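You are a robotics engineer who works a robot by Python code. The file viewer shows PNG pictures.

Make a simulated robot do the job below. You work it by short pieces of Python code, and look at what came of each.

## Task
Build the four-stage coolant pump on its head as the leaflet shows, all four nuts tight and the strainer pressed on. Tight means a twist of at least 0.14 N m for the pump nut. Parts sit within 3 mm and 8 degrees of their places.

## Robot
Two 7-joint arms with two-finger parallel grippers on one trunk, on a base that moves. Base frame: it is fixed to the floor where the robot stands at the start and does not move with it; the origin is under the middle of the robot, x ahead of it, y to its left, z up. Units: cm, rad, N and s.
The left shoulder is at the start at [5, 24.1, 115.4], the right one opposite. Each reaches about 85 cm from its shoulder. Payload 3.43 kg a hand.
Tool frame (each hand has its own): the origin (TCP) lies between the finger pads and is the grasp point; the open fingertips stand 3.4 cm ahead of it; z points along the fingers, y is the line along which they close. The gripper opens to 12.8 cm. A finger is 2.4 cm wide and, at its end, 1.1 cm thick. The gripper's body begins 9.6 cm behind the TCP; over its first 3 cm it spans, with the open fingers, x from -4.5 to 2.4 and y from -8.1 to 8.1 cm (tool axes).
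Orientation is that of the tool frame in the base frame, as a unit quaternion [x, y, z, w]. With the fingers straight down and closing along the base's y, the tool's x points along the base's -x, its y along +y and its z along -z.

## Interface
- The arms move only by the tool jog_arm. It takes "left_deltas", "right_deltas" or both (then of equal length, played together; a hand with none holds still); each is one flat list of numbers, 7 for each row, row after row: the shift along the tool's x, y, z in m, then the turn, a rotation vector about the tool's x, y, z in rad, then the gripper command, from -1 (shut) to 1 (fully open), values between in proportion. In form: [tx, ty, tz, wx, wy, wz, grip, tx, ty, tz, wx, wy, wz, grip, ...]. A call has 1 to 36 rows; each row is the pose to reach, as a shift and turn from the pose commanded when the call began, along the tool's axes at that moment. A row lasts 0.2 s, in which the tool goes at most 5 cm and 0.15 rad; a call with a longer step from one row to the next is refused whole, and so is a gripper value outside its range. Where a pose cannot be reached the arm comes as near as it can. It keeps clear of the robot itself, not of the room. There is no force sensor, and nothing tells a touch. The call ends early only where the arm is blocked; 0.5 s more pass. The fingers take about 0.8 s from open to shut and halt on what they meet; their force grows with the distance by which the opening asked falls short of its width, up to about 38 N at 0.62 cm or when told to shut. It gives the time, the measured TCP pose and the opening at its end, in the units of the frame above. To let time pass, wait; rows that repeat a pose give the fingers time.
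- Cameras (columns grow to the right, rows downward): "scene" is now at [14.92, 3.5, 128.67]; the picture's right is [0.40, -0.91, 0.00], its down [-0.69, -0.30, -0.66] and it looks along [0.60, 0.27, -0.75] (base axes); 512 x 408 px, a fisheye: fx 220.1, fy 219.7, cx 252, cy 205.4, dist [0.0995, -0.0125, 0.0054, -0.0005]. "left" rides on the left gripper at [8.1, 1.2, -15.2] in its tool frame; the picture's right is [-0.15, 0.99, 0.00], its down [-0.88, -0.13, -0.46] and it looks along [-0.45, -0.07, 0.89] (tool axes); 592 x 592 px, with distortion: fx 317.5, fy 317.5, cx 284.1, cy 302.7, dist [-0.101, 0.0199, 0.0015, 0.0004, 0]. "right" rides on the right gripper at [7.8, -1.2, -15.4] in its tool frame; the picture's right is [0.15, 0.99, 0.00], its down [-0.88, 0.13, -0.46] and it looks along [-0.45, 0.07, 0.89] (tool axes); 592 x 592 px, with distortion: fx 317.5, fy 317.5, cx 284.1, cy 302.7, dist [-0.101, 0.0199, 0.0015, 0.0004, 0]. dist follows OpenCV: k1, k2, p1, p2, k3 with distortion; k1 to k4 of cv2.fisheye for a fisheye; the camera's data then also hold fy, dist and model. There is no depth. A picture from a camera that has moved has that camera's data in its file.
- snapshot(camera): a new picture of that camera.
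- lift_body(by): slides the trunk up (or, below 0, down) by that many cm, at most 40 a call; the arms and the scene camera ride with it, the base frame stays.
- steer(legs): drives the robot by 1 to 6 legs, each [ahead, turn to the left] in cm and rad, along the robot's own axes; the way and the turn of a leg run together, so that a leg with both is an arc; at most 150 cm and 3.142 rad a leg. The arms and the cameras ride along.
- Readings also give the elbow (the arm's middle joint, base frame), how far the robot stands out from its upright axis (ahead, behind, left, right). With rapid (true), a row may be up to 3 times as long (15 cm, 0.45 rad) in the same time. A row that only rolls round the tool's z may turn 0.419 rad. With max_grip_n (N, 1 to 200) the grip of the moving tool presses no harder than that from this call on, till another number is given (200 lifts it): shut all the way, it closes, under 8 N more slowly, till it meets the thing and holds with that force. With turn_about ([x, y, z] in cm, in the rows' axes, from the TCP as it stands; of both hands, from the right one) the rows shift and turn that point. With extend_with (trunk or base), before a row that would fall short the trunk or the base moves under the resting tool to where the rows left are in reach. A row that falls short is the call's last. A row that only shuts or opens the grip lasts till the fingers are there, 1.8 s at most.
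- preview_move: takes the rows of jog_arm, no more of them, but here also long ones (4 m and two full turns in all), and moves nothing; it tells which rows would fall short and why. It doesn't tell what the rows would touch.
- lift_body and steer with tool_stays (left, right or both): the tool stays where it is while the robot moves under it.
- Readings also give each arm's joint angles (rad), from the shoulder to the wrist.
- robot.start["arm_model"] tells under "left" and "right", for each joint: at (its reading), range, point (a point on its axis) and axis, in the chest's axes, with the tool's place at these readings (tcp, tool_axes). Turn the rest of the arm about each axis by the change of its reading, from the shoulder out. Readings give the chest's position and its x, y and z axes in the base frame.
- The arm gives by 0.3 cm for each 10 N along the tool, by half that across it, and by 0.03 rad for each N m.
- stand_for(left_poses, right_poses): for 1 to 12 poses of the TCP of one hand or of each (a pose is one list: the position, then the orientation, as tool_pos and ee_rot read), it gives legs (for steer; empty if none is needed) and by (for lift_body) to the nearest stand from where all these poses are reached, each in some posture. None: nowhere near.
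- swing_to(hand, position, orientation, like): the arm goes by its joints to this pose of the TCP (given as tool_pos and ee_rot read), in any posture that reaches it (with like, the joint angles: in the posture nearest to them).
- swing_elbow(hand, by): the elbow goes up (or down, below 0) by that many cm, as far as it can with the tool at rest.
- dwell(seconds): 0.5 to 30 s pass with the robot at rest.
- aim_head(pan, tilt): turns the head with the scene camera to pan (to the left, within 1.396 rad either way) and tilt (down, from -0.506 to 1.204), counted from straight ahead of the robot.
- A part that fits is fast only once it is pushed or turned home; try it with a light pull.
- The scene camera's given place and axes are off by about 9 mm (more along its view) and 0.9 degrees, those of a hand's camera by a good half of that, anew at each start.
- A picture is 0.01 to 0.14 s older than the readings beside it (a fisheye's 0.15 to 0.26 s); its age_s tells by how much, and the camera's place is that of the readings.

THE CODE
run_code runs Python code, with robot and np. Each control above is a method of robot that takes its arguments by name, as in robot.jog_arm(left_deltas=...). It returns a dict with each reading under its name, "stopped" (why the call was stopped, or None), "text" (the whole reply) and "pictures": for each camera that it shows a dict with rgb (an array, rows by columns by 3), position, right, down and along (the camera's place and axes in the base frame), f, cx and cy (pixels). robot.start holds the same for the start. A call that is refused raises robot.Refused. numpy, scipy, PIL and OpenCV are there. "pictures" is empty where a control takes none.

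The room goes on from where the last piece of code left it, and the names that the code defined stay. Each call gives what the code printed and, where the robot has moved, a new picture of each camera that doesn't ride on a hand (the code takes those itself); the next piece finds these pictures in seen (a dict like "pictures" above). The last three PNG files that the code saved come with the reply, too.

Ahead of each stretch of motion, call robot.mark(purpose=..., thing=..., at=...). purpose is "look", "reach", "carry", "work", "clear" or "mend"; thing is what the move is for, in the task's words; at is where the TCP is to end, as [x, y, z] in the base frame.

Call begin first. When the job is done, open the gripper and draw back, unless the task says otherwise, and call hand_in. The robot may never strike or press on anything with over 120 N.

Request:
begin()

```text
The code runs in /workdir/runs/start0.
t: 0.0
left_tool_pos: [31.96, 19.12, 113.7]
left_ee_rot: [-0.001, 1.0, -0.001, 0.0]
left_opening: 12.81
left_joint angles: [1.977, 0.829, -1.248, 2.049, -1.0, 1.96, -1.756]
left_elbow: [25.32, 45.52, 124.64]
right_tool_pos: [34.62, -13.75, 124.56]
right_ee_rot: [0.0, 1.0, 0.0, 0.0]
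right_opening: 12.8
right_joint angles: [2.321, 0.552, -1.45, 1.6, -0.855, 2.011, -1.887]
right_elbow: [24.83, -38.63, 134.22]
trunk travel left (down, up): [-32.5, 7.6]
robot x, y, heading: [-0.1, 0.01, 0.001]
stands out: [39.1, 28.0, 52.3, 45.1]
chest position: [-0.04, 0.05, 115.37]
chest axes: [[1.0, 0.0, 0.0], [0.0, 1.0, 0.0], [0.0, 0.0, 1.0]]
head pan, tilt: [0.415, 0.85]
at 0 s; pictures: scene
```

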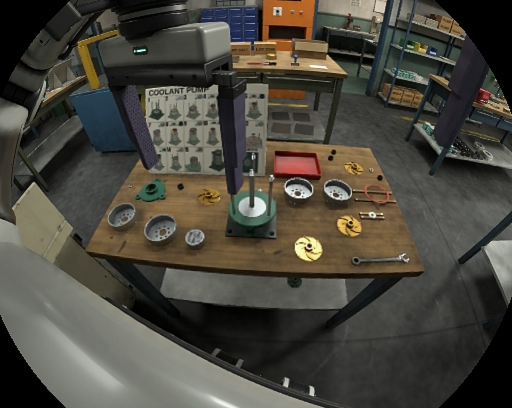

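```python
import numpy as np, cv2, json
from PIL import Image
print(robot.start.keys())
for k,v in robot.start.items():
    if k not in('pictures','text'): print(k, v)
s=robot.snapshot(camera='scene')
print({k:(v if k!='rgb' else v.shape) for k,v in s['pictures']['scene'].items()})
Image.fromarray(s['pictures']['scene']['rgb']).resize((1536,1224),Image.LANCZOS).save('s.png')
l=robot.snapshot(camera='left'); r=robot.snapshot(camera='right')
Image.fromarray(l['pictures']['left']['rgb']).resize((1184,1184),Image.LANCZOS).save('l.png')
Image.fromarray(r['pictures']['right']['rgb']).resize((1184,1184),Image.LANCZOS).save('r.png')
print({k:(v if k!='rgb' else v.shape) for k,v in l['pictures']['left'].items()})
print({k:(v if k!='rgb' else v.shape) for k,v in r['pictures']['right'].items()})
print(l.keys())
```

```text
dict_keys(['stopped', 'text', 't', 'left_tool_pos', 'left_ee_rot', 'left_opening', 'left_joint angles', 'left_elbow', 'right_tool_pos', 'right_ee_rot', 'right_opening', 'right_joint angles', 'right_elbow', 'trunk travel left (down, up)', 'robot x, y, heading', 'stands out', 'chest position', 'chest axes', 'head pan, tilt', 'pictures', 'arm_model'])
stopped None
t 0.0
left_tool_pos [31.96, 19.12, 113.7]
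left_ee_rot [-0.001, 1.0, -0.001, 0.0]
left_opening 12.81
left_joint angles [1.977, 0.829, -1.248, 2.049, -1.0, 1.96, -1.756]
left_elbow [25.32, 45.52, 124.64]
right_tool_pos [34.62, -13.75, 124.56]
right_ee_rot [0.0, 1.0, 0.0, 0.0]
right_opening 12.8
right_joint angles [2.321, 0.552, -1.45, 1.6, -0.855, 2.011, -1.887]
right_elbow [24.83, -38.63, 134.22]
trunk travel left (down, up) [-32.5, 7.6]
robot x, y, heading [-0.1, 0.01, 0.001]
stands out [39.1, 28.0, 52.3, 45.1]
chest position [-0.04, 0.05, 115.37]
chest axes [[1.0, 0.0, 0.0], [0.0, 1.0, 0.0], [0.0, 0.0, 1.0]]
head pan, tilt [0.415, 0.85]
arm_model {'left': {'at': [1.97798, 0.82851, -1.24791, 2.04919, -1.00007, 1.96053, -1.7558], 'range': [[-1.15192, 2.96706], [-0.40143, 2.56563], [-2.56563, 2.56563], [0.03491, 2.51327], [-2.86234, 2.86234], [-2.00713, 2.00713], [-3.00197, 3.00197]], 'point': [[5.0, 17.68, 0.0], [5.0, 24.12, 0.0], [10.77, 30.97, 2.49], [25.27, 45.68, 9.44], [28.5, 37.68, 14.09], [32.02, 19.14, 21.87], [32.02, 19.14, 16.37]], 'axis': [[0.0, -1.0, 0.0], [-0.3961, 0.0, 0.9182], [-0.6207, -0.7369, -0.2677], [0.5903, -0.2145, -0.7781], [-0.1722, 0.9083, -0.3811], [0.9825, 0.1862, -0.0002], [-0.0001, 0.0014, 1.0]], 'slides': [False, False, False, False, False, False, False], 'tcp': [32.02, 19.11, -1.73], 'tool_axes': [[-1.0, -0.0023, -0.0001], [-0.0023, 1.0, -0.0014], [0.0001, -0.0014, -1.0]]}, 'right': {'at': [2.32094, 0.55152, -1.45072, 1.59994, -0.85591, 2.00992, -1.886], 'range': [[-1.15192, 2.96706], [-0.40143, 2.56563], [-2.56563, 2.56563], [0.03491, 2.51327], [-2.86234, 2.86234], [-2.00713, 2.00713], [-3.00197, 3.00197]], 'point': [[5.0, -17.67, 0.0], [5.0, -24.11, 0.0], [10.79, -28.99, 5.4], [24.91, -38.67, 18.88], [28.87, -31.41, 24.15], [34.6, -13.85, 32.83], [34.6, -13.85, 27.33]], 'axis': [[0.0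, -1.0, 0.0], [0.6817, 0.0, -0.7316], [0.6231, -0.524, 0.5806], [-0.7228, -0.1021, 0.6835], [0.2806, 0.8605, 0.4252], [-0.9507, 0.31, 0.0], [0.0, 0.0, -1.0]], 'slides': [False, False, False, False, False, False, False], 'tcp': [34.6, -13.85, 9.23], 'tool_axes': [[-1.0, 0.0, 0.0], [0.0, 1.0, 0.0], [0.0, 0.0, -1.0]]}}
{'position': array([ 14.92,   3.5 , 128.67]), 'right': array([ 0.4039, -0.9148,  0.    ]), 'down': array([-0.6871, -0.3034, -0.6602]), 'along': array([ 0.6039,  0.2667, -0.7511]), 'f': 220.1, 'cx': 252.0, 'cy': 205.4, 'fy': 219.7, 'dist': array([ 0.0995, -0.0125,  0.0054, -0.0005]), 'model': 'fisheye', 'age_s': 0.179, 'rgb': (408, 512, 3)}
{'position': array([ 24.02,  20.15, 128.89]), 'right': array([ 0.1442,  0.9896, -0.0014]), 'down': array([ 0.8805, -0.1276,  0.4565]), 'along': array([ 0.4515, -0.0671, -0.8897]), 'f': 317.5, 'cx': 284.1, 'cy': 302.7, 'fy': 317.5, 'dist': array([-0.101 ,  0.0199,  0.0015,  0.0004,  0.    ]), 'model': 'radial', 'age_s': 0.044, 'rgb': (592, 592, 3)}
{'position': array([ 26.96, -15.04, 140.  ]), 'right': array([-0.1452,  0.9894,  0.001 ]), 'down': array([0.8809, 0.1288, 0.4554]), 'along': array([ 0.4504,  0.0671, -0.8903]), 'f': 317.5, 'cx': 284.1, 'cy': 302.7, 'fy': 317.5, 'dist': array([-0.101 ,  0.0199,  0.0015,  0.0004,  0.    ]), 'model': 'radial', 'age_s': 0.038, 'rgb': (592, 592, 3)}
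dict_keys(['stopped', 'text', 'taken', 'pictures'])
at 0 s; pictures: s.png, l.png, r.png
```

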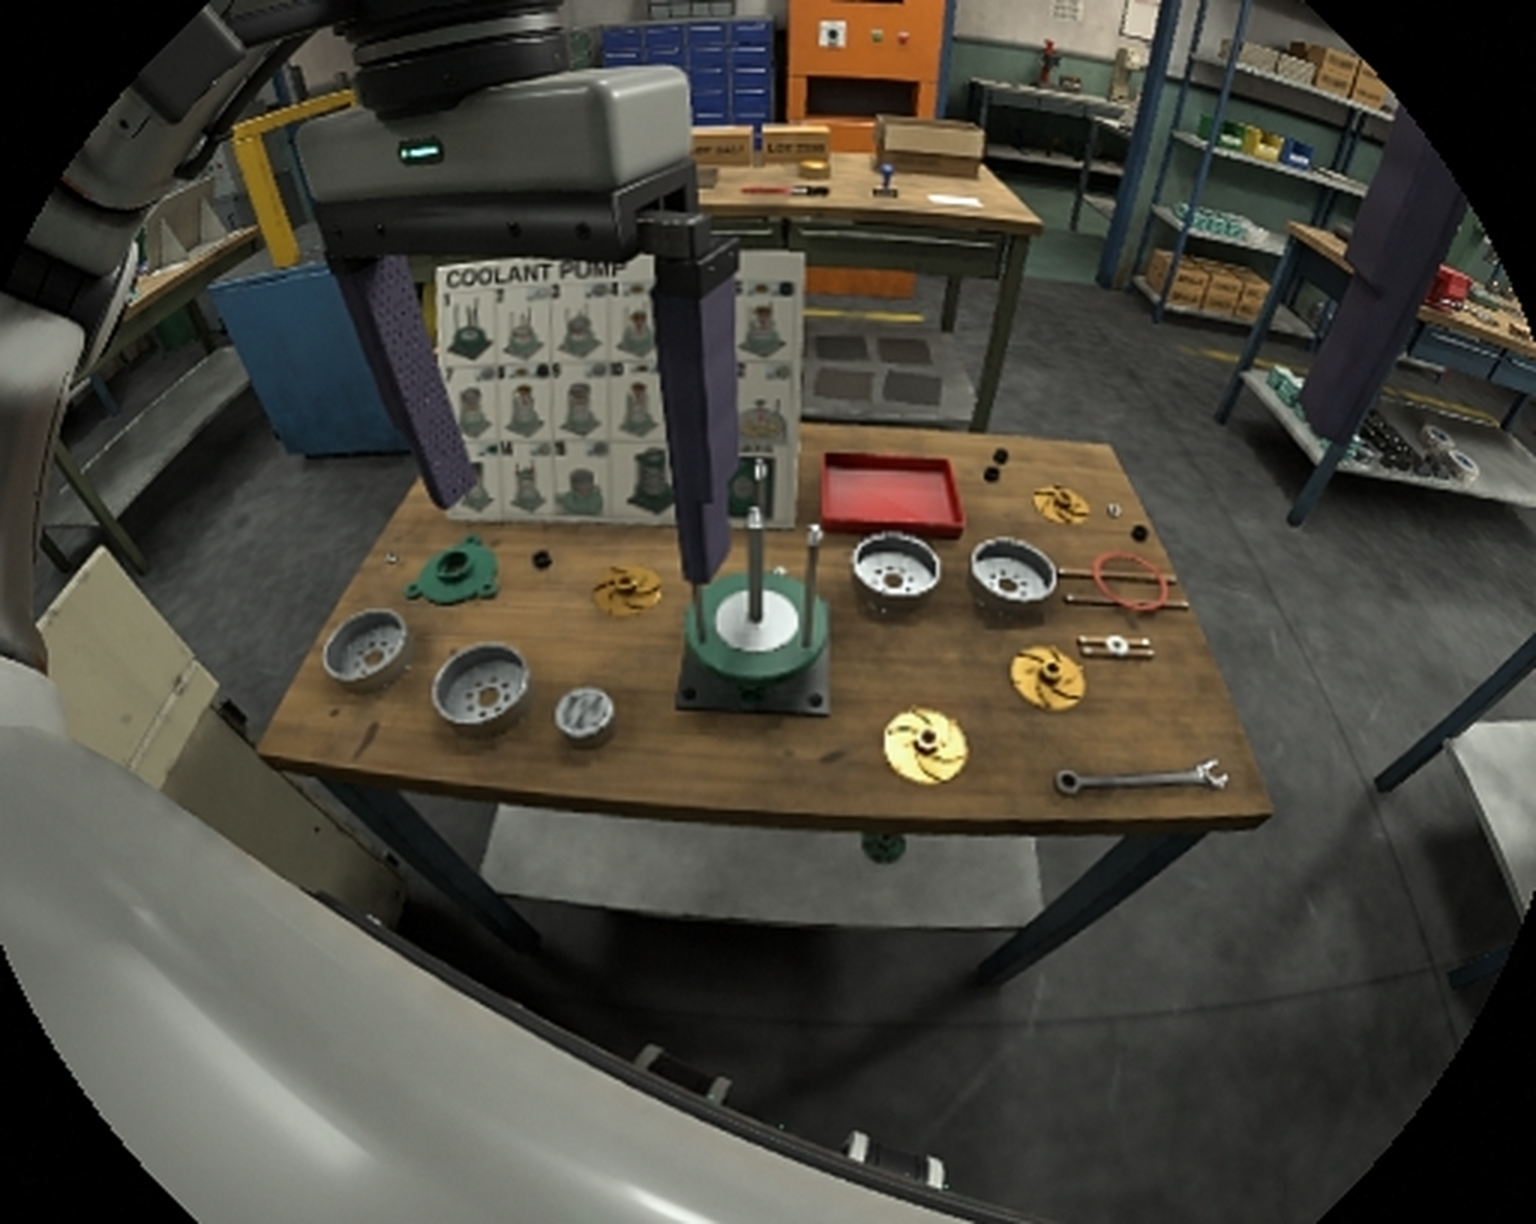

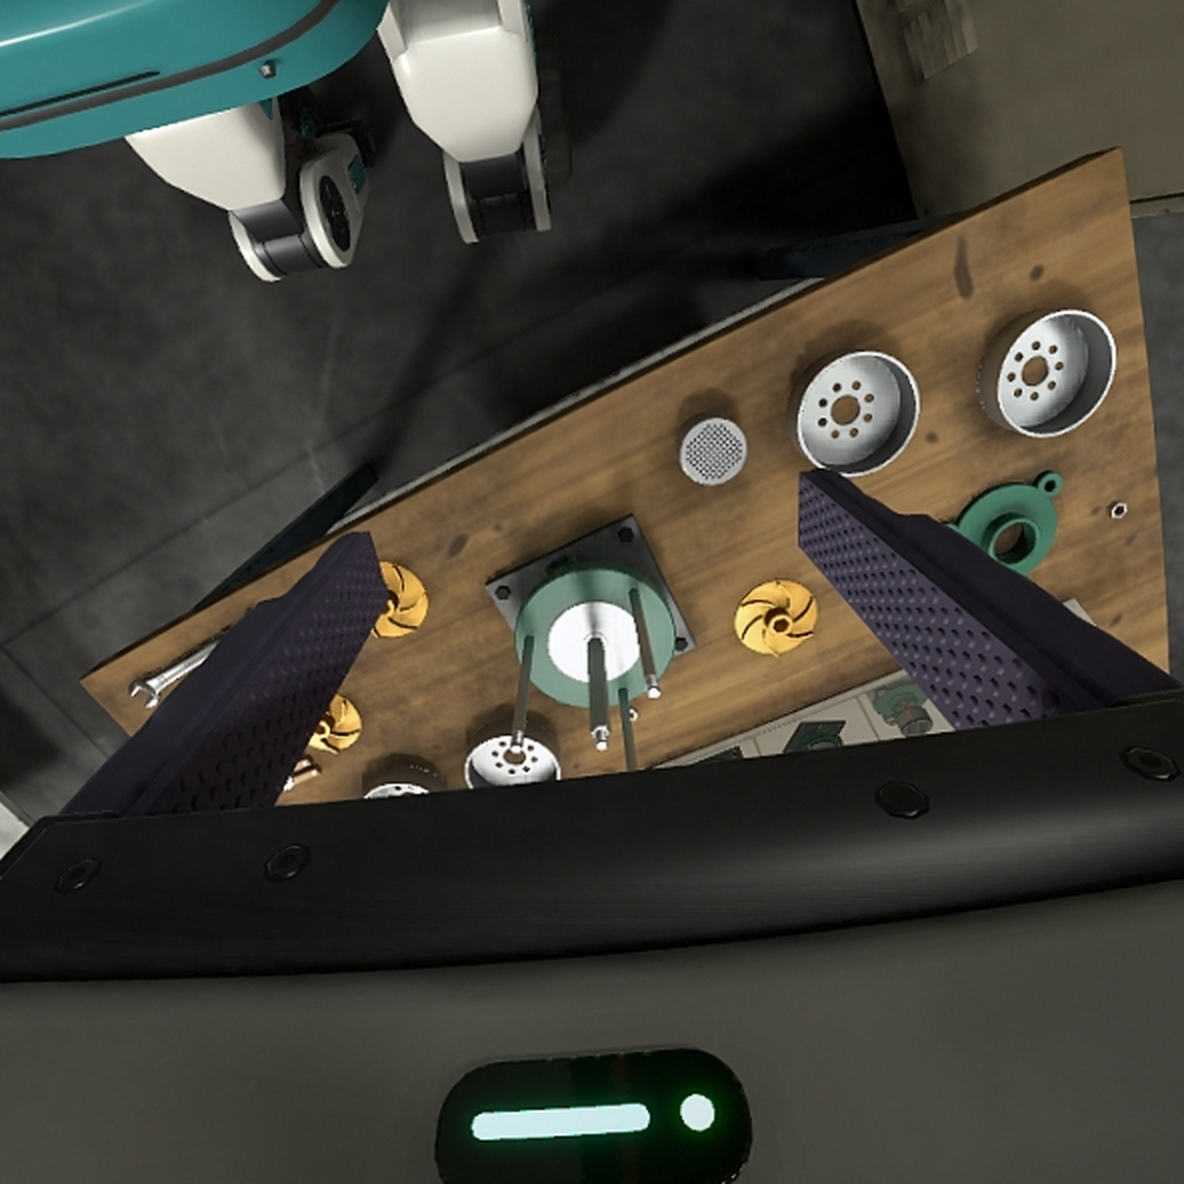

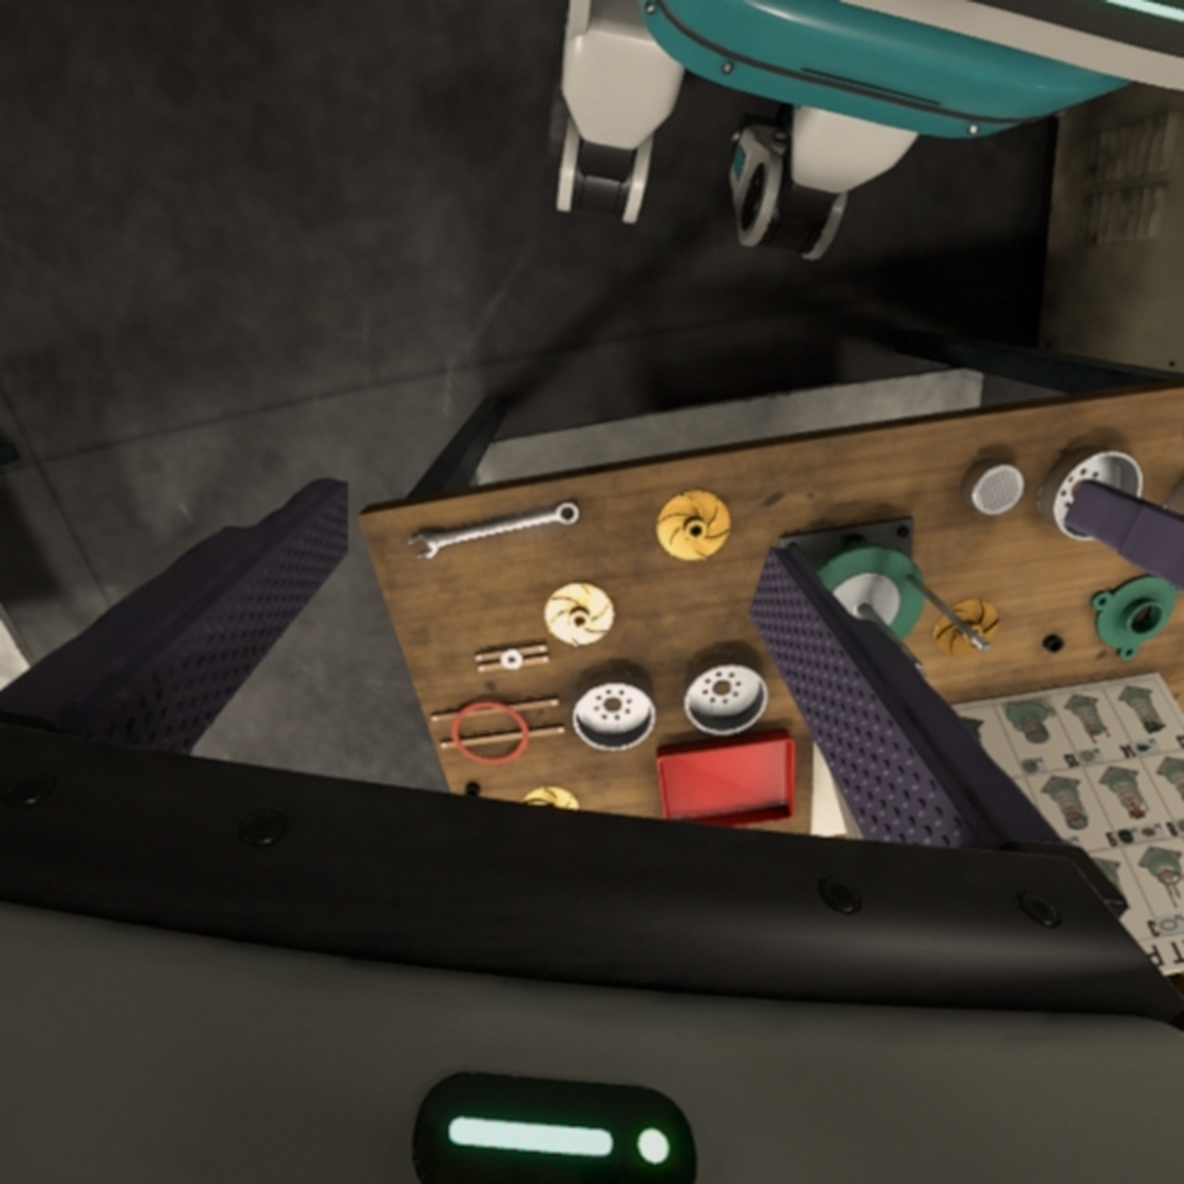

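```python
open('lib.py','w').write('''
import numpy as np, cv2
from PIL import Image, ImageDraw
from scipy.spatial.transform import Rotation as Rot
def Kof(p): return np.array([[p['f'],0,p['cx']],[0,p.get('fy',p['f']),p['cy']],[0,0,1.]])
def Rof(p):
    M=np.array([p['right'],p['down'],p['along']],float).T
    U,_,Vt=np.linalg.svd(M); return U@Vt
def rays(p,uv):
    uv=np.array(uv,float).reshape(-1,1,2)
    if p.get('model')=='fisheye':
        n=cv2.fisheye.undistortPoints(uv,Kof(p),np.array(p['dist'],float).reshape(4,1))
    else:
        n=cv2.undistortPointsIter(uv,Kof(p),np.array(p['dist'],float),None,None,(cv2.TERM_CRITERIA_COUNT|cv2.TERM_CRITERIA_EPS,50,1e-9))
    n=n.reshape(-1,2); d=np.c_[n,np.ones(len(n))]@Rof(p).T
    return d/np.linalg.norm(d,axis=1,keepdims=True)
def proj(p,X):
    X=np.array(X,float).reshape(-1,3); c=(X-np.array(p['position']))@Rof(p)
    K=Kof(p); d=np.array(p['dist'],float)
    if p.get('model')=='fisheye':
        r=np.hypot(c[:,0],c[:,1])+1e-12; th=np.arctan2(r,c[:,2])
        td=th*(1+d[0]*th**2+d[1]*th**4+d[2]*th**6+d[3]*th**8)
        x=td*c[:,0]/r; y=td*c[:,1]/r
    else:
        z=np.maximum(c[:,2],1e-3); a=c[:,0]/z; b=c[:,1]/z; r2=a*a+b*b
        k=1+d[0]*r2+d[1]*r2*r2+d[4]*r2**3
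        x=a*k+2*d[2]*a*b+d[3]*(r2+2*a*a); y=b*k+d[2]*(r2+2*b*b)+2*d[3]*a*b
    return np.c_[K[0,0]*x+K[0,2],K[1,1]*y+K[1,2]]
def onz(p,uv,z):
    d=rays(p,uv); o=np.array(p['position'],float)
    return o+d*((z-o[2])/d[:,2])[:,None]
def tri(obs):
    A=np.zeros((3,3)); b=np.zeros(3); L=[]
    for p,uv in obs:
        d=rays(p,uv)[0]; M=np.eye(3)-np.outer(d,d); A+=M; b+=M@np.array(p['position']); L.append((M,np.array(p['position'])))
    X=np.linalg.solve(A,b)
    return X,[round(float(np.linalg.norm(M@(X-o))),2) for M,o in L]
def rect(p,O,U,V,w,h,s):
    # resample plane patch: O top-left, U right, V down (unit), w,h in cm, s px/cm
    a,b=np.meshgrid(np.arange(int(w*s))/s,np.arange(int(h*s))/s)
    X=np.array(O)+a[...,None]*np.array(U)+b[...,None]*np.array(V)
    uv=proj(p,X.reshape(-1,3)).reshape(a.shape+(2,)).astype(np.float32)
    return cv2.remap(p['rgb'],uv[...,0],uv[...,1],cv2.INTER_CUBIC)
def crop(p,box,s,name=None,grid=10,pts=None,rot=False):
    x0,y0,x1,y1=[int(v) for v in box]
    im=Image.fromarray(p['rgb'] if isinstance(p,dict) else p).crop((x0,y0,x1,y1)).resize(((x1-x0)*s,(y1-y0)*s),Image.BICUBIC)
    d=ImageDraw.Draw(im)
    if grid:
        for x in range((x0//grid+1)*grid,x1,grid):
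            X=(x-x0+.5)*s; d.line([X,0,X,6],fill=(255,255,0)); d.text((X-8,7),str(x),fill=(255,255,0))
        for y in range((y0//grid+1)*grid,y1,grid):
            Y=(y-y0+.5)*s; d.line([0,Y,6,Y],fill=(255,255,0)); d.text((8,Y-5),str(y),fill=(255,255,0))
    if pts is not None:
        for q in np.array(pts).reshape(-1,2):
            X=(q[0]-x0+.5)*s; Y=(q[1]-y0+.5)*s; d.ellipse([X-1.2,Y-1.2,X+1.2,Y+1.2],fill=(255,0,255))
    if rot: im=im.rotate(180)
    if name: im.save(name)
    return im
''')
exec(open('lib.py').read())
S0=s['pictures']['scene']; L0=l['pictures']['left']; R0=r['pictures']['right']
def f3(u,v): return [(u+.5)/3-.5,(v+.5)/3-.5]
def f2(u,v): return [(u+.5)/2-.5,(v+.5)/2-.5]
np.set_printoptions(precision=2,suppress=True,linewidth=150)
print('corner NL',tri([(S0,f3(258,750)),(L0,f2(1120,148))]))
print('corner NR',tri([(S0,f3(1272,814)),(L0,f2(80,680)),(R0,f2(360,516))]))
print('imp near',tri([(S0,f3(928,737)),(R0,f2(695,530))]))
print('imp L',tri([(S0,f3(627,581)),(L0,f2(781,625))]))
print('nut L',tri([(S0,f3(392,558)),(L0,f2(1119,510))]))
print('wrench ring',tri([(S0,f3(1067,781)),(R0,f2(568,513))]))
print('shaft top',tri([(S0,f3(755,511)),(L0,f2(601,745))]))
print('rod R top',tri([(S0,f3(815,528)),(L0,f2(517,749))]))
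print('strainer',tri([(S0,f3(584,711)),(L0,f2(713,452)),(R0,f2(996,489))]))
print('bowl hole',tri([(S0,f3(488,696)),(L0,f2(845,409))]))
crop(S0,(135,75,280,185),9,'a.png')
```

```text
corner NL (array([19.25, 60.62, 77.59]), [0.42, 0.42])
corner NR (array([ 50.43, -31.97,  80.12]), [1.14, 0.57, 0.68])
imp near (array([47.61,  1.37, 79.11]), [0.43, 0.43])
imp L (array([52.79, 34.68, 80.75]), [0.17, 0.17])
nut L (array([48.56, 69.32, 74.98]), [0.11, 0.11])
wrench ring (array([ 47.96, -11.62,  78.83]), [0.59, 0.59])
shaft top (array([49.01, 18.53, 98.26]), [0.27, 0.27])
rod R top (array([47.87, 13.58, 99.23]), [0.22, 0.22])
strainer (array([37.13, 29.44, 81.29]), [0.2, 0.38, 0.42])
bowl hole (array([35.26, 39.98, 79.53]), [0.08, 0.08])
at 0 s; pictures: a.png
```

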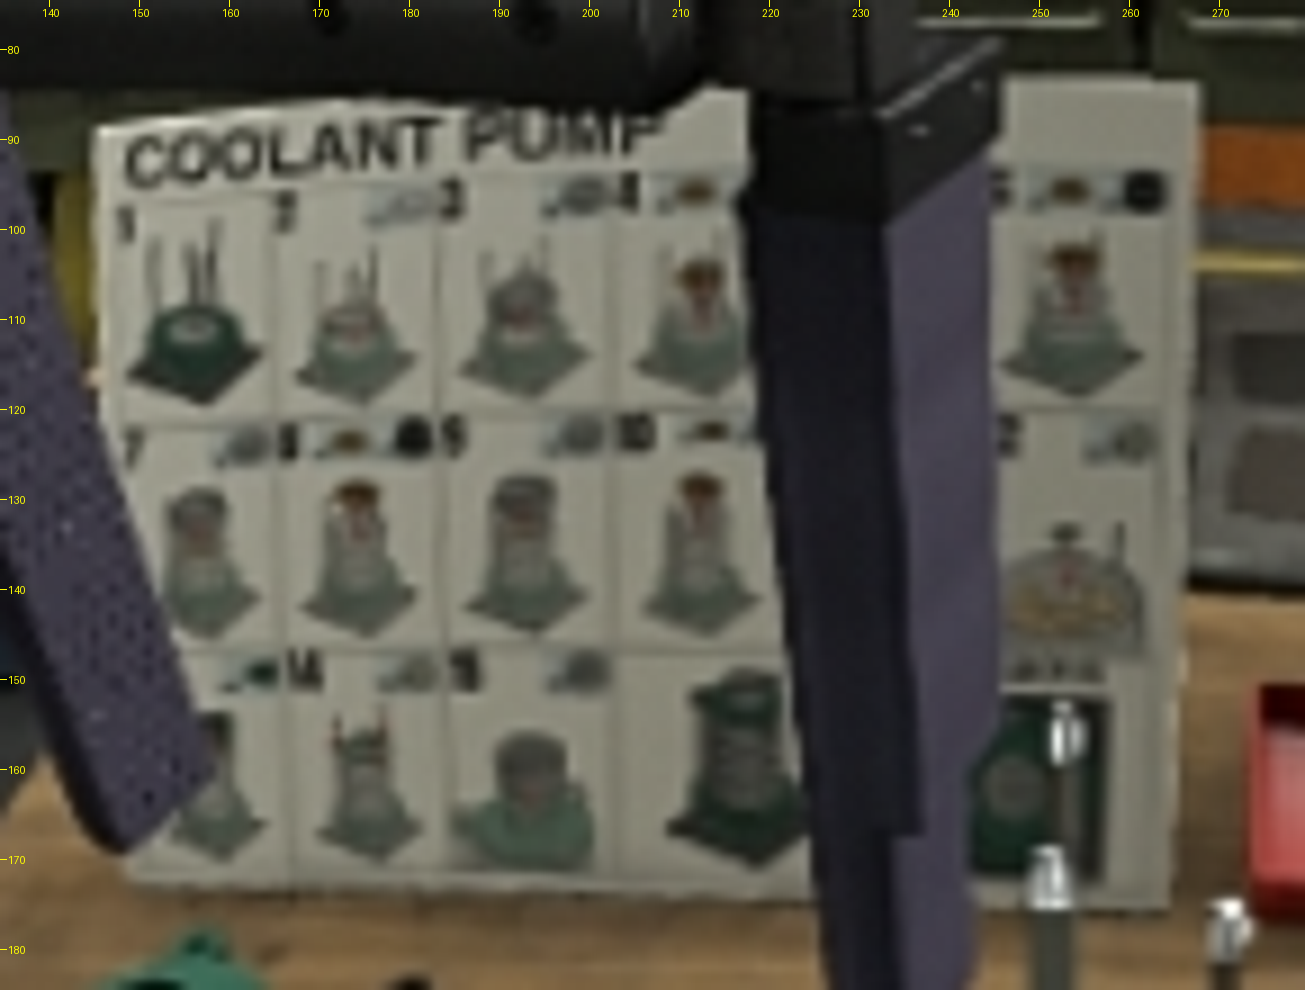

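```python
th=0.325; Ut=np.array([np.sin(th),-np.cos(th),0]); Vt=np.array([-np.cos(th),-np.sin(th),0])
def topview(p,z,x0,x1,y0,y1,s,name=None,th=0.0,g=10):
    # table-aligned frame: x ahead (up in the picture), y left
    ex=np.array([np.cos(th),np.sin(th),0]); ey=np.array([-np.sin(th),np.cos(th),0])
    im=Image.fromarray(rect(p,x1*ex+y1*ey+[0,0,z],-ey,-ex,y1-y0,x1-x0,s)); d=ImageDraw.Draw(im)
    for x in np.arange(np.ceil(x0/g)*g,x1,g):
        d.line([0,(x1-x)*s,8,(x1-x)*s],fill=(255,255,0)); d.text((10,(x1-x)*s-5),'%g'%x,fill=(255,255,0))
    for y in np.arange(np.ceil(y0/g)*g,y1,g):
        d.line([(y1-y)*s,0,(y1-y)*s,8],fill=(255,255,0)); d.text(((y1-y)*s-6,10),'%g'%y,fill=(255,255,0))
    if name: im.save(name)
    return im
topview(S0,78.5,30,105,-55,60,12,'a.png',th)
topview(L0,0,-40,80,-50,100,6,'b.png',0)
print(onz(L0,[f2(925,215),f2(860,0),f2(500,240),f2(290,275)],0))
```

```text
[[ 19.12  86.48   0.  ]
 [-14.87  74.02   0.  ]
 [ 13.84   8.85   0.  ]
 [ 12.93 -31.18   0.  ]]
at 0 s; pictures: a.png, b.png
```

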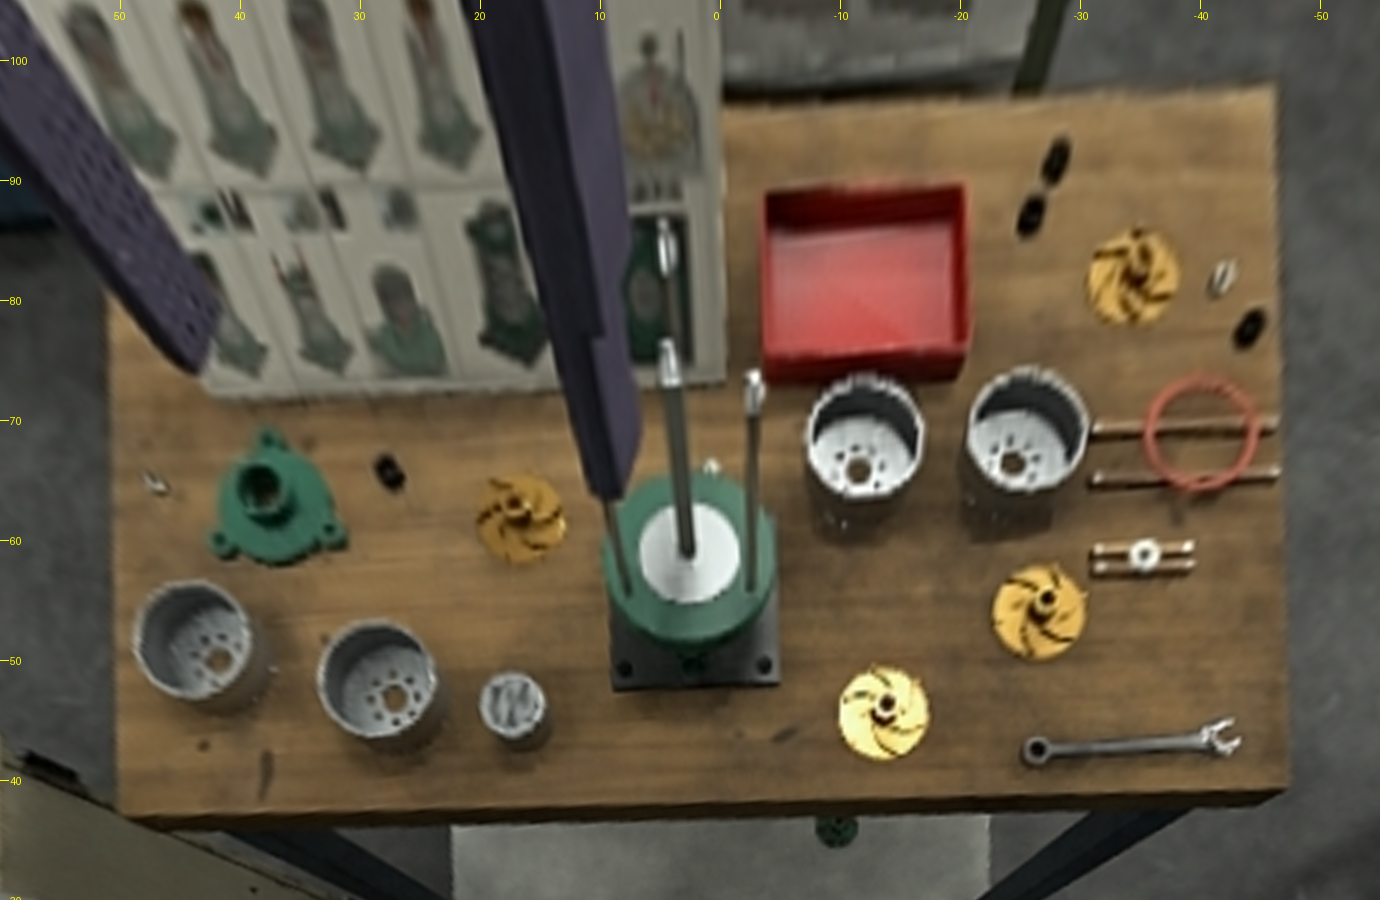

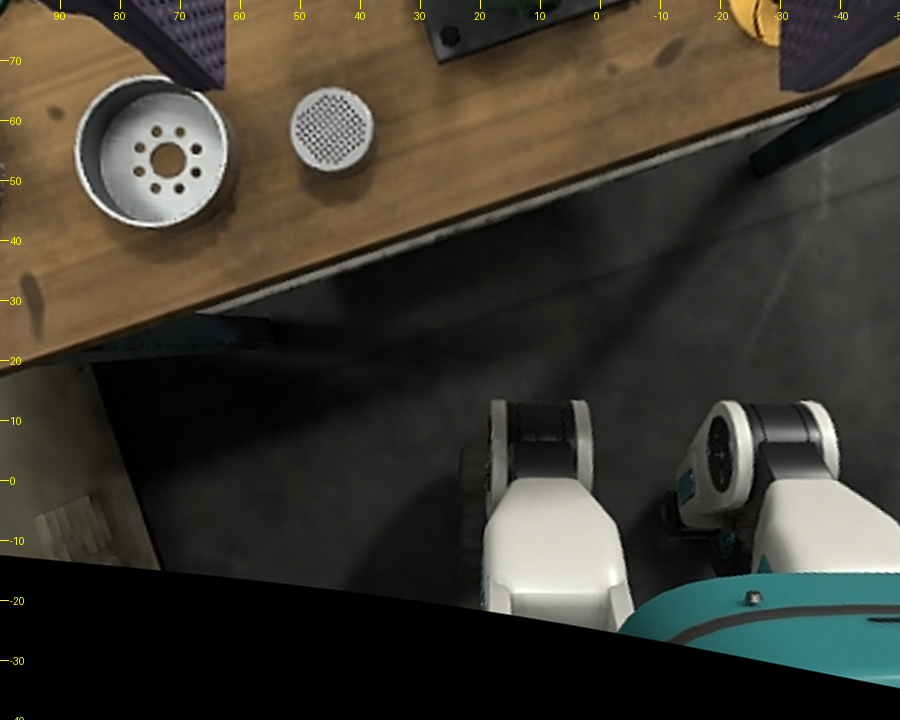

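```python
def toT(X,th=0.325):
    return np.array(X)@Rot.from_euler('z',th).as_matrix()
b=onz(S0,[(148.5,172),(264.5,175.5)],79); print(toT(b),np.linalg.norm(b[0]-b[1]))
for z in (100,103,105,107,109):
    t=onz(S0,[(145,88.5),(267.5,83.5)],z); print(z,toT(t).ravel(),np.linalg.norm(t[0]-t[1]))
c=onz(S0,[f3(258,750),f3(1272,814),f3(1112,444)],78.8); print(toT(c), np.arctan2(c[1,0]-c[0,0],c[0,1]-c[1,1]))
c=onz(L0,[f2(1120,148),f2(80,680)],78.8); print(toT(c), np.arctan2(c[1,0]-c[0,0],c[0,1]-c[1,1]))
AM=robot.start['arm_model']
open('kin.py','w').write('''
def fk(hand,q,full=False):
    m=AM[hand]; R=np.eye(3); t=np.zeros(3); P=[];A=[]
    for i in range(7):
        a=np.array(m['axis'][i]); a=a/np.linalg.norm(a); p=np.array(m['point'][i])
        P.append(R@p+t); A.append(R@a)
        Ri=Rot.from_rotvec(a*(q[i]-m['at'][i])).as_matrix()
        t=R@(p-Ri@p)+t; R=R@Ri
    T=R@np.array(m['tcp'])+t; Ro=R@np.array(m['tool_axes']).T
    return (T,Ro,np.array(P),np.array(A)) if full else (T,Ro)
def ik(hand,pos,Rm,q0,it=200):
    q=np.array(q0,float); rg=np.array(AM[hand]['range'])
    for k in range(it):
        T,Ro,P,A=fk(hand,q,True)
        e=np.r_[(pos-T)/30,Rot.from_matrix(Rm@Ro.T).as_rotvec()]
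        if np.linalg.norm(e)<1e-4: break
        J=np.r_[np.cross(A,T-P).T/30,A.T]
        w=np.ones(7)
        for _ in range(3):
            Jw=J*w; dq=w*(Jw.T@np.linalg.solve(Jw@Jw.T+1e-3*np.eye(6),e))
            bad=((q+dq<rg[:,0]+.02)&(dq<0))|((q+dq>rg[:,1]-.02)&(dq>0))
            if not (bad&(w>0.01)).any(): break
            w[bad]=0.001
        dq*=min(1,0.3/np.abs(dq).max()); q=np.clip(q+dq,rg[:,0]+.02,rg[:,1]-.02)
    return q,np.linalg.norm(e[:3])*30,np.linalg.norm(e[3:])
''')
exec(open('kin.py').read())
T,Ro,P,A=fk('left',robot.start['left_joint angles'],True)
print(np.linalg.norm(P[3]-P[1]),np.linalg.norm(P[5]-P[3]),np.linalg.norm(T-P[5]))
help(robot.mark); print([a for a in dir(robot) if not a.startswith('_')])
```

```text
[[71.74 42.34 79.  ]
 [72.76 -0.52 79.  ]] 42.86794561446991
100 [102.51  52.37 100.   105.12   0.56 100.  ] 51.87483068586487
103 [ 93.38  46.74 103.    95.71   0.35 103.  ] 46.44670051294563
105 [ 87.29  42.99 105.    89.45   0.21 105.  ] 42.827947064332804
107 [ 81.21  39.23 107.    83.18   0.07 107.  ] 39.20919361571997
109 [ 75.12  35.48 109.    76.91  -0.07 109.  ] 35.59044016710714
[[ 37.22  49.58  78.8 ]
 [ 39.13 -46.92  78.8 ]
 [ 97.52 -46.44  78.8 ]] 0.3447229957103463
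[[ 37.19  50.77  78.8 ]
 [ 37.22 -48.02  78.8 ]] 0.32530864596544457
31.06155339970495 30.07389232202863 23.60001906792876
Help on function call in module __main__:

call(**given)

['Refused', 'start']
at 0 s; pictures: none, as the robot has not moved
```

```python
print('left knee',tri([(L0,f2(545,225)),(R0,f2(812,255))]))
print('right knee',tri([(L0,f2(275,280)),(R0,f2(565,210))]))
print('screw on body',tri([(L0,f2(267,70)),(R0,f2(973,130))]))
print('shelf front', tri([(S0,f3(1043,928)),(R0,f2(490,442))]))
for x in (25,30,35,45,55,60,64,68):
  row=[]
  for y in (-45,-25,0,10):
    for z in (82,108):
      q,e,er=ik('right',np.array([x,y,z-115.37]),np.diag([-1.,1,-1]),robot.start['right_joint angles']); row.append(round(e+er*10,1))
  print(x,row)
```

```text
left knee (array([16.53, 18.23, 41.47]), [0.24, 0.24])
right knee (array([ 16.72, -16.96,  41.05]), [0.06, 0.06])
screw on body (array([13.04,  8.2 , 95.17]), [0.41, 0.41])
shelf front (array([ 51.33, -24.17,  37.41]), [0.09, 0.09])
25 [np.float64(0.0), np.float64(0.0), np.float64(17.2), np.float64(16.3), np.float64(0.0), np.float64(0.0), np.float64(0.0), np.float64(0.0)]
30 [np.float64(0.0), np.float64(0.0), np.float64(0.0), np.float64(0.0), np.float64(0.0), np.float64(0.0), np.float64(0.0), np.float64(0.0)]
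35 [np.float64(0.0), np.float64(0.0), np.float64(0.0), np.float64(0.0), np.float64(0.0), np.float64(0.0), np.float64(0.0), np.float64(0.0)]
45 [np.float64(0.0), np.float64(0.0), np.float64(0.0), np.float64(0.0), np.float64(0.0), np.float64(0.0), np.float64(0.0), np.float64(0.0)]
55 [np.float64(2.0), np.float64(8.8), np.float64(0.0), np.float64(0.0), np.float64(0.0), np.float64(0.0), np.float64(3.0), np.float64(4.1)]
60 [np.float64(28.0), np.float64(19.1), np.float64(0.0), np.float64(0.0), np.float64(0.0), np.float64(0.9), np.float64(6.5), np.float64(9.2)]
64 [np.float64(29.5), np.float64(22.3), np.float64(0.0), np.float64(0.4), np.float64(3.9), np.float64(6.1), np.float64(9.6), np.float64(14.5)]
68 [np.float64(32.7), np.float64(25.5), np.float64(3.7), np.float64(7.3), np.float64(8.1), np.float64(8.8), np.float64(15.0), np.float64(17.0)]
at 0 s; pictures: none, as the robot has not moved
```

```python
robot.mark(purpose='reach',thing='pump head',at=[38,30.7,113.7])
st=robot.steer(legs=[[14,0.33]])
st=robot.aim_head(pan=0.0,tilt=0.95)
print(st['text'])
```

```text
t: 3.3
left_tool_pos: [37.79, 30.7, 113.59]
left_ee_rot: [-0.165, 0.986, -0.001, -0.001]
left_opening: 12.81
left_joint angles: [1.977, 0.829, -1.248, 2.049, -1.0, 1.962, -1.756]
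left_elbow: [22.57, 53.67, 124.83]
right_tool_pos: [50.78, 0.35, 124.66]
right_ee_rot: [-0.164, 0.986, 0.0, 0.0]
right_opening: 12.8
right_joint angles: [2.321, 0.552, -1.45, 1.599, -0.857, 2.011, -1.887]
right_elbow: [49.87, -26.13, 134.1]
trunk travel left (down, up): [-32.5, 7.6]
robot x, y, heading: [13.26, 2.16, 0.33]
stands out: [39.1, 28.0, 52.3, 45.1]
chest position: [13.62, 2.33, 115.31]
chest axes: [[0.9459, 0.3244, 0.0], [-0.3244, 0.9459, 0.0], [0.0, 0.0, 1.0]]
head pan, tilt: [0.002, 0.948]
at 3 s; pictures: scene
```

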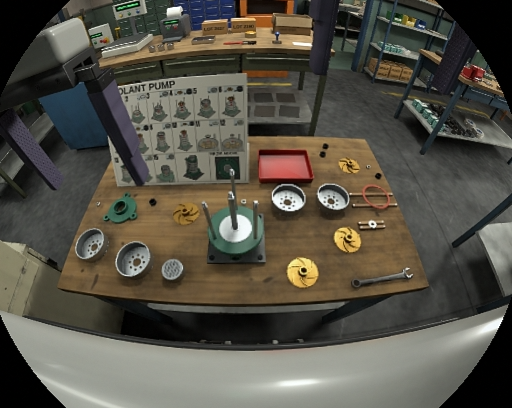

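```python
open('mot.py','w').write('''
from scipy.spatial.transform import Slerp
TH=0.33; RW=Rot.from_euler('z',TH).as_matrix()   # W->base
def W(X): return np.array(X,float)@RW
def B(X): return np.array(X,float)@RW.T
def wpic(p):
    p=dict(p)
    for k in ('position','right','down','along'): p[k]=W(p[k])
    return p
PICS={}
def snap(cam,name=None):
    p=wpic(robot.snapshot(camera=cam)['pictures'][cam]); p['cam']=cam
    if cam!='scene': p['tool']=meas(cam); p['open']=ST[cam+'_opening']
    if name: PICS[name]=p
    return p
def meas(h): return W(ST[h+'_tool_pos']), RW.T@Rot.from_quat(ST[h+'_ee_rot']).as_matrix()
D0=np.diag([-1.,1,-1])
def ori(yaw=0,pitch=0,roll=0):
    # degrees; yaw about world z, pitch>0: fingers lean forward (+x at yaw 0), roll about the forward axis
    return Rot.from_euler('ZYX',[yaw,-pitch,roll],degrees=True).as_matrix()@D0
def ypr(R):
    e=Rot.from_matrix(R@D0.T).as_euler('ZYX',degrees=True); e[1]*=-1; return e
CMD={}; GR={'left':1.,'right':1.}
def sync(h=None):
    for k in ([h] if h else ['left','right']): CMD[k]=meas(k)
def g_of(w): return float(np.clip(w/6.4-1,-1,1))
def mark(purpose,thing,at): robot.mark(purpose=purpose,thing=thing,at=[round(float(v),1) for v in B(at)])
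def plan(h,wps,v=3.5,w=0.13,blend=True):
    """wps: list of dict(p,R,g,v,n). returns list of (p,R,g), smooth"""
    p0,R0=CMD[h]; g0=GR[h]; out=[]
    for wp in wps:
        p1=np.array(wp.get('p',p0),float); R1=wp.get('R',R0); g1=wp.get('g',g0)
        rv=Rot.from_matrix(R0.T@R1).as_rotvec()
        if 'rv' in wp: rv=np.array(wp['rv'],float); R1=R0@Rot.from_rotvec(rv).as_matrix()
        n=max(wp.get('n',1),int(np.ceil(np.linalg.norm(p1-p0)/wp.get('v',v)-1e-6)),int(np.ceil(np.linalg.norm(rv)/wp.get('w',w)-1e-6)))
        for i in range(1,n+1):
            s=i/n; out.append((p0+(p1-p0)*s,R0@Rot.from_rotvec(rv*s).as_matrix(),g1 if wp.get('gnow') else g0+(g1-g0)*s))
        p0,R0,g0=p1,R1,g1
    return out
def rows_of(h,P):
    p0,R0=CMD[h]; o=[]
    for p,R,g in P:
        o+=list(R0.T@(p-p0)/100)+list(Rot.from_matrix(R0.T@R).as_rotvec())+[float(np.clip(g,-1,1))]
    return [float(x) for x in o]
def report(h):
    p,R=meas(h); cp,cR=CMD[h]
    print(h,'t',ST['t'],'at',p,'ypr',ypr(R),'err',p-cp,'rot err',np.degrees(Rot.from_matrix(R@cR.T).as_rotvec()),'open',ST[h+'_opening'],'q',ST[h+'_joint angles'])
def play(PL,quiet=False,**kw):
    global ST
    n=max(len(v) for v in PL.values())
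    PL={h:v+[v[-1]]*(n-len(v)) for h,v in PL.items()}
    k=int(np.ceil(n/36)); m=int(np.ceil(n/k))
    for i in range(0,n,m):
        a={h+'_deltas':rows_of(h,v[i:i+m]) for h,v in PL.items()}
        ST=robot.jog_arm(**a,**kw)
        for h,v in PL.items():
            e=v[i:i+m][-1]; CMD[h]=(e[0].copy(),e[1].copy()); GR[h]=e[2]
        if ST['stopped'] or 'short' in ST['text']:
            print('STOPPED/short:',ST['text'])
            for h in PL: report(h)
            for h in PL: sync(h)
            raise RuntimeError('stopped')
    if not quiet:
        for h in PL: report(h)
def go(h,wps,quiet=False,v=3.5,w=0.13,**kw): play({h:plan(h,wps,v,w)},quiet,**kw)
def prev(h,wps):
    P=plan(h,wps,v=12,w=0.35); r=robot.preview_move(**{h+'_deltas':rows_of(h,P[:36])}); print(r['text']); return r
def show(p,name,s=2):
    im=Image.fromarray(p['rgb']); im=im.resize((im.width*s,im.height*s),Image.BICUBIC)
    (im.rotate(180) if p['cam']!='scene' else im).save(name)
''')
exec(open('mot.py').read())
ST=st; sync(); report('left'); report('right')
S1=snap('scene','S1'); L1=snap('left','L1'); R1=snap('right','R1')
S0w,L0w,R0w=wpic(S0),wpic(L0),wpic(R0)
topview(S1,78.8,33,100,-52,55,13,'a.png',0)
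show(L1,'l.png'); show(R1,'r.png')
```

```text
left t 3.3 at [ 45.7   16.8  113.59] ypr [ 0.09 -0.13 -0.09] err [0. 0. 0.] rot err [0. 0. 0.] open 12.81 q [1.977, 0.829, -1.248, 2.049, -1.0, 1.962, -1.756]
right t 3.3 at [ 48.15 -16.12 124.66] ypr [-0.02 -0.    0.  ] err [0. 0. 0.] rot err [0. 0. 0.] open 12.8 q [2.321, 0.552, -1.45, 1.599, -0.857, 2.011, -1.887]
at 3 s; pictures: a.png, l.png, r.png
```

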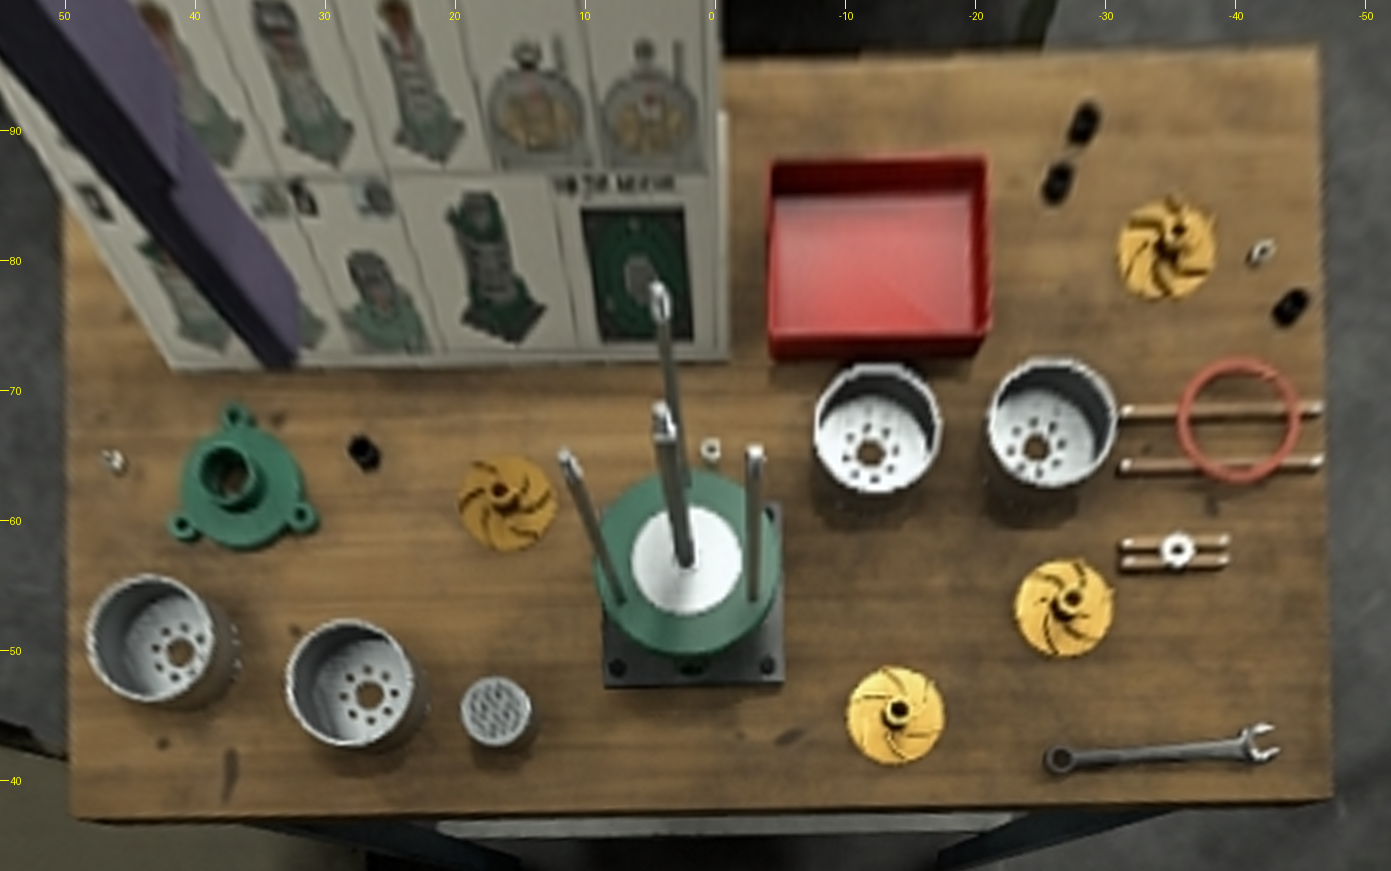

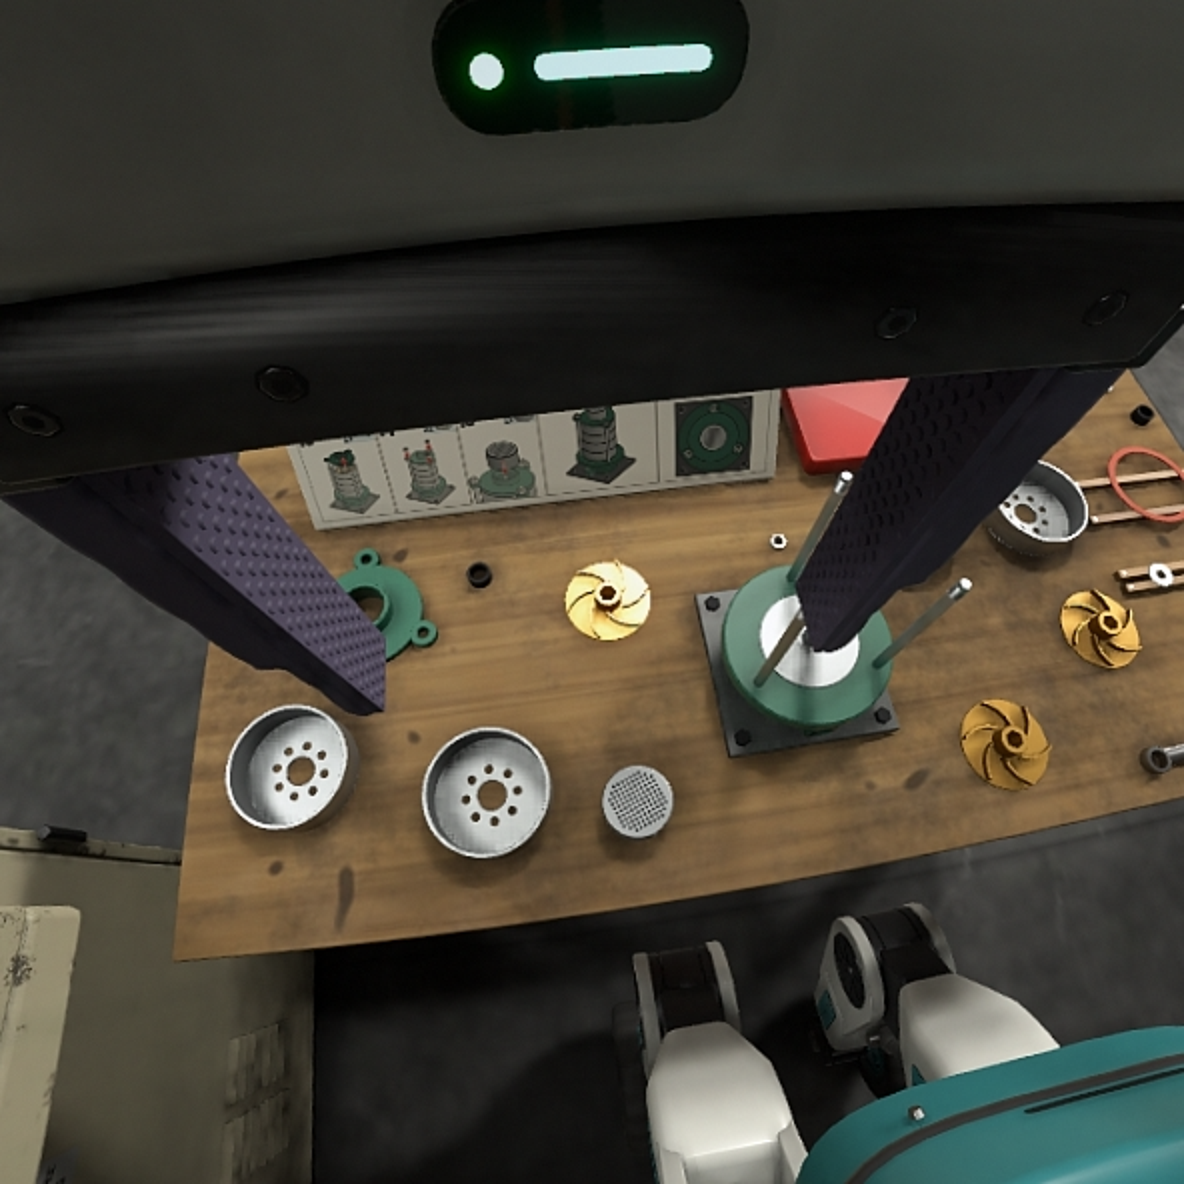

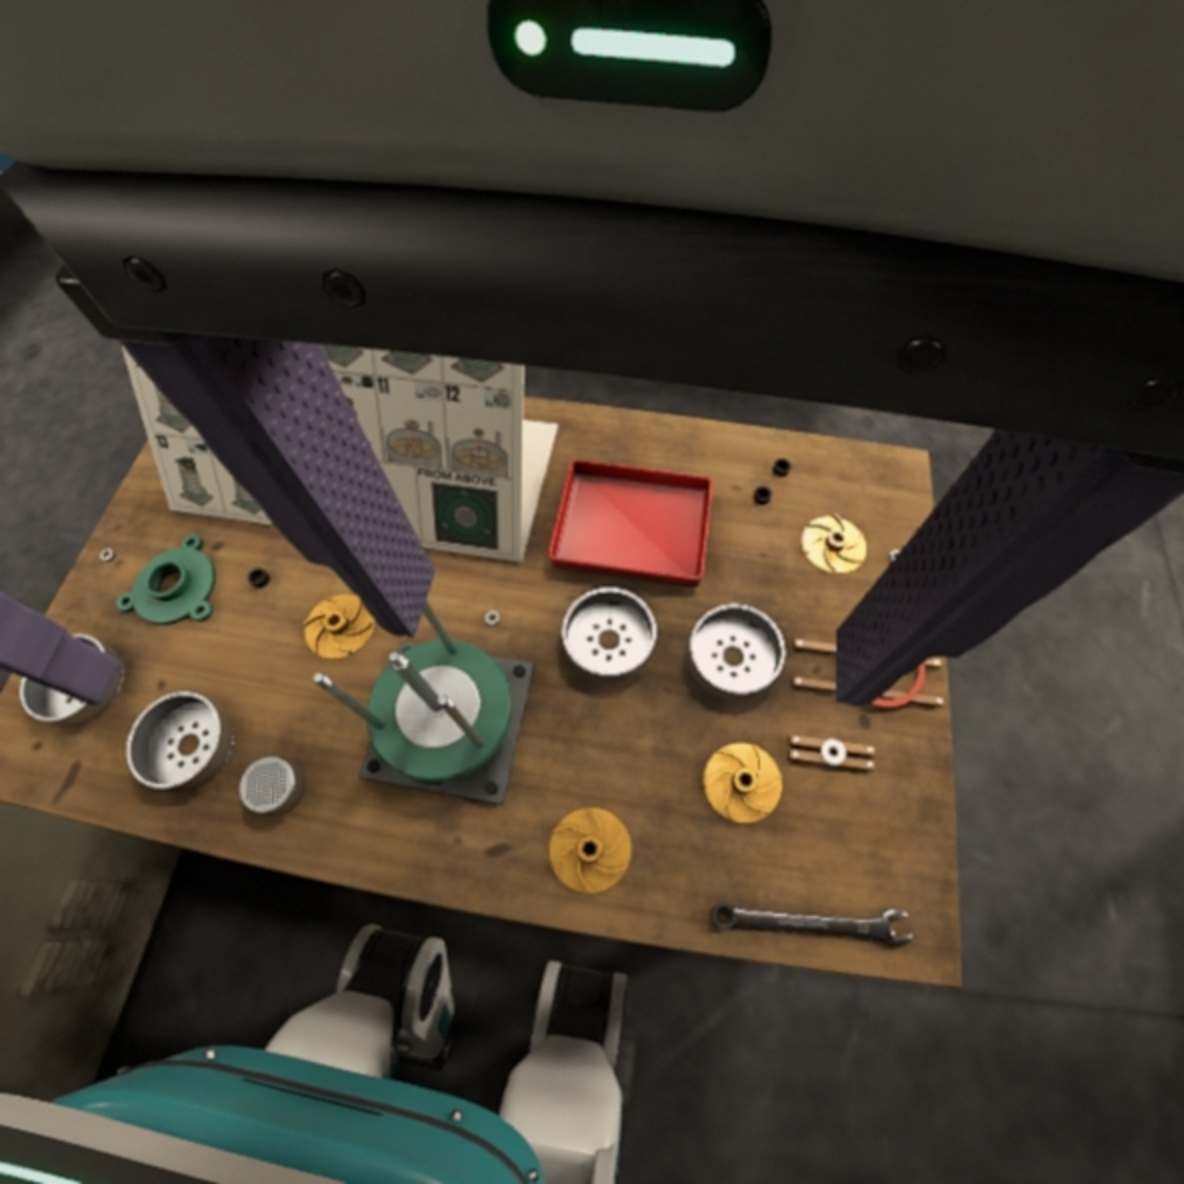

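```python
mark('look','leaflet',[71,22,103])
go('left',[dict(p=[71,22,103],R=ori(0,44))])
L2=snap('left','L2')
O=np.array([88.2,42.8,105.]); Ul=np.array([0.02,-1,0]); Vl=np.array([72-88.2,0,79-105.]); Vl/=np.linalg.norm(Vl)
Image.fromarray(rect(L2,O-Ul*1.5,Ul,Vl,46,32,32)).save('a.png')
```

```text
left t 5.4 at [ 70.85  21.98 103.18] ypr [-0.3  43.86  0.33] err [-0.15 -0.02  0.18] rot err [ 0.24  0.14 -0.07] open 12.81 q [1.719, 0.981, -1.585, 2.004, -2.126, 1.255, -2.03]
at 5 s; pictures: scene, a.png
```

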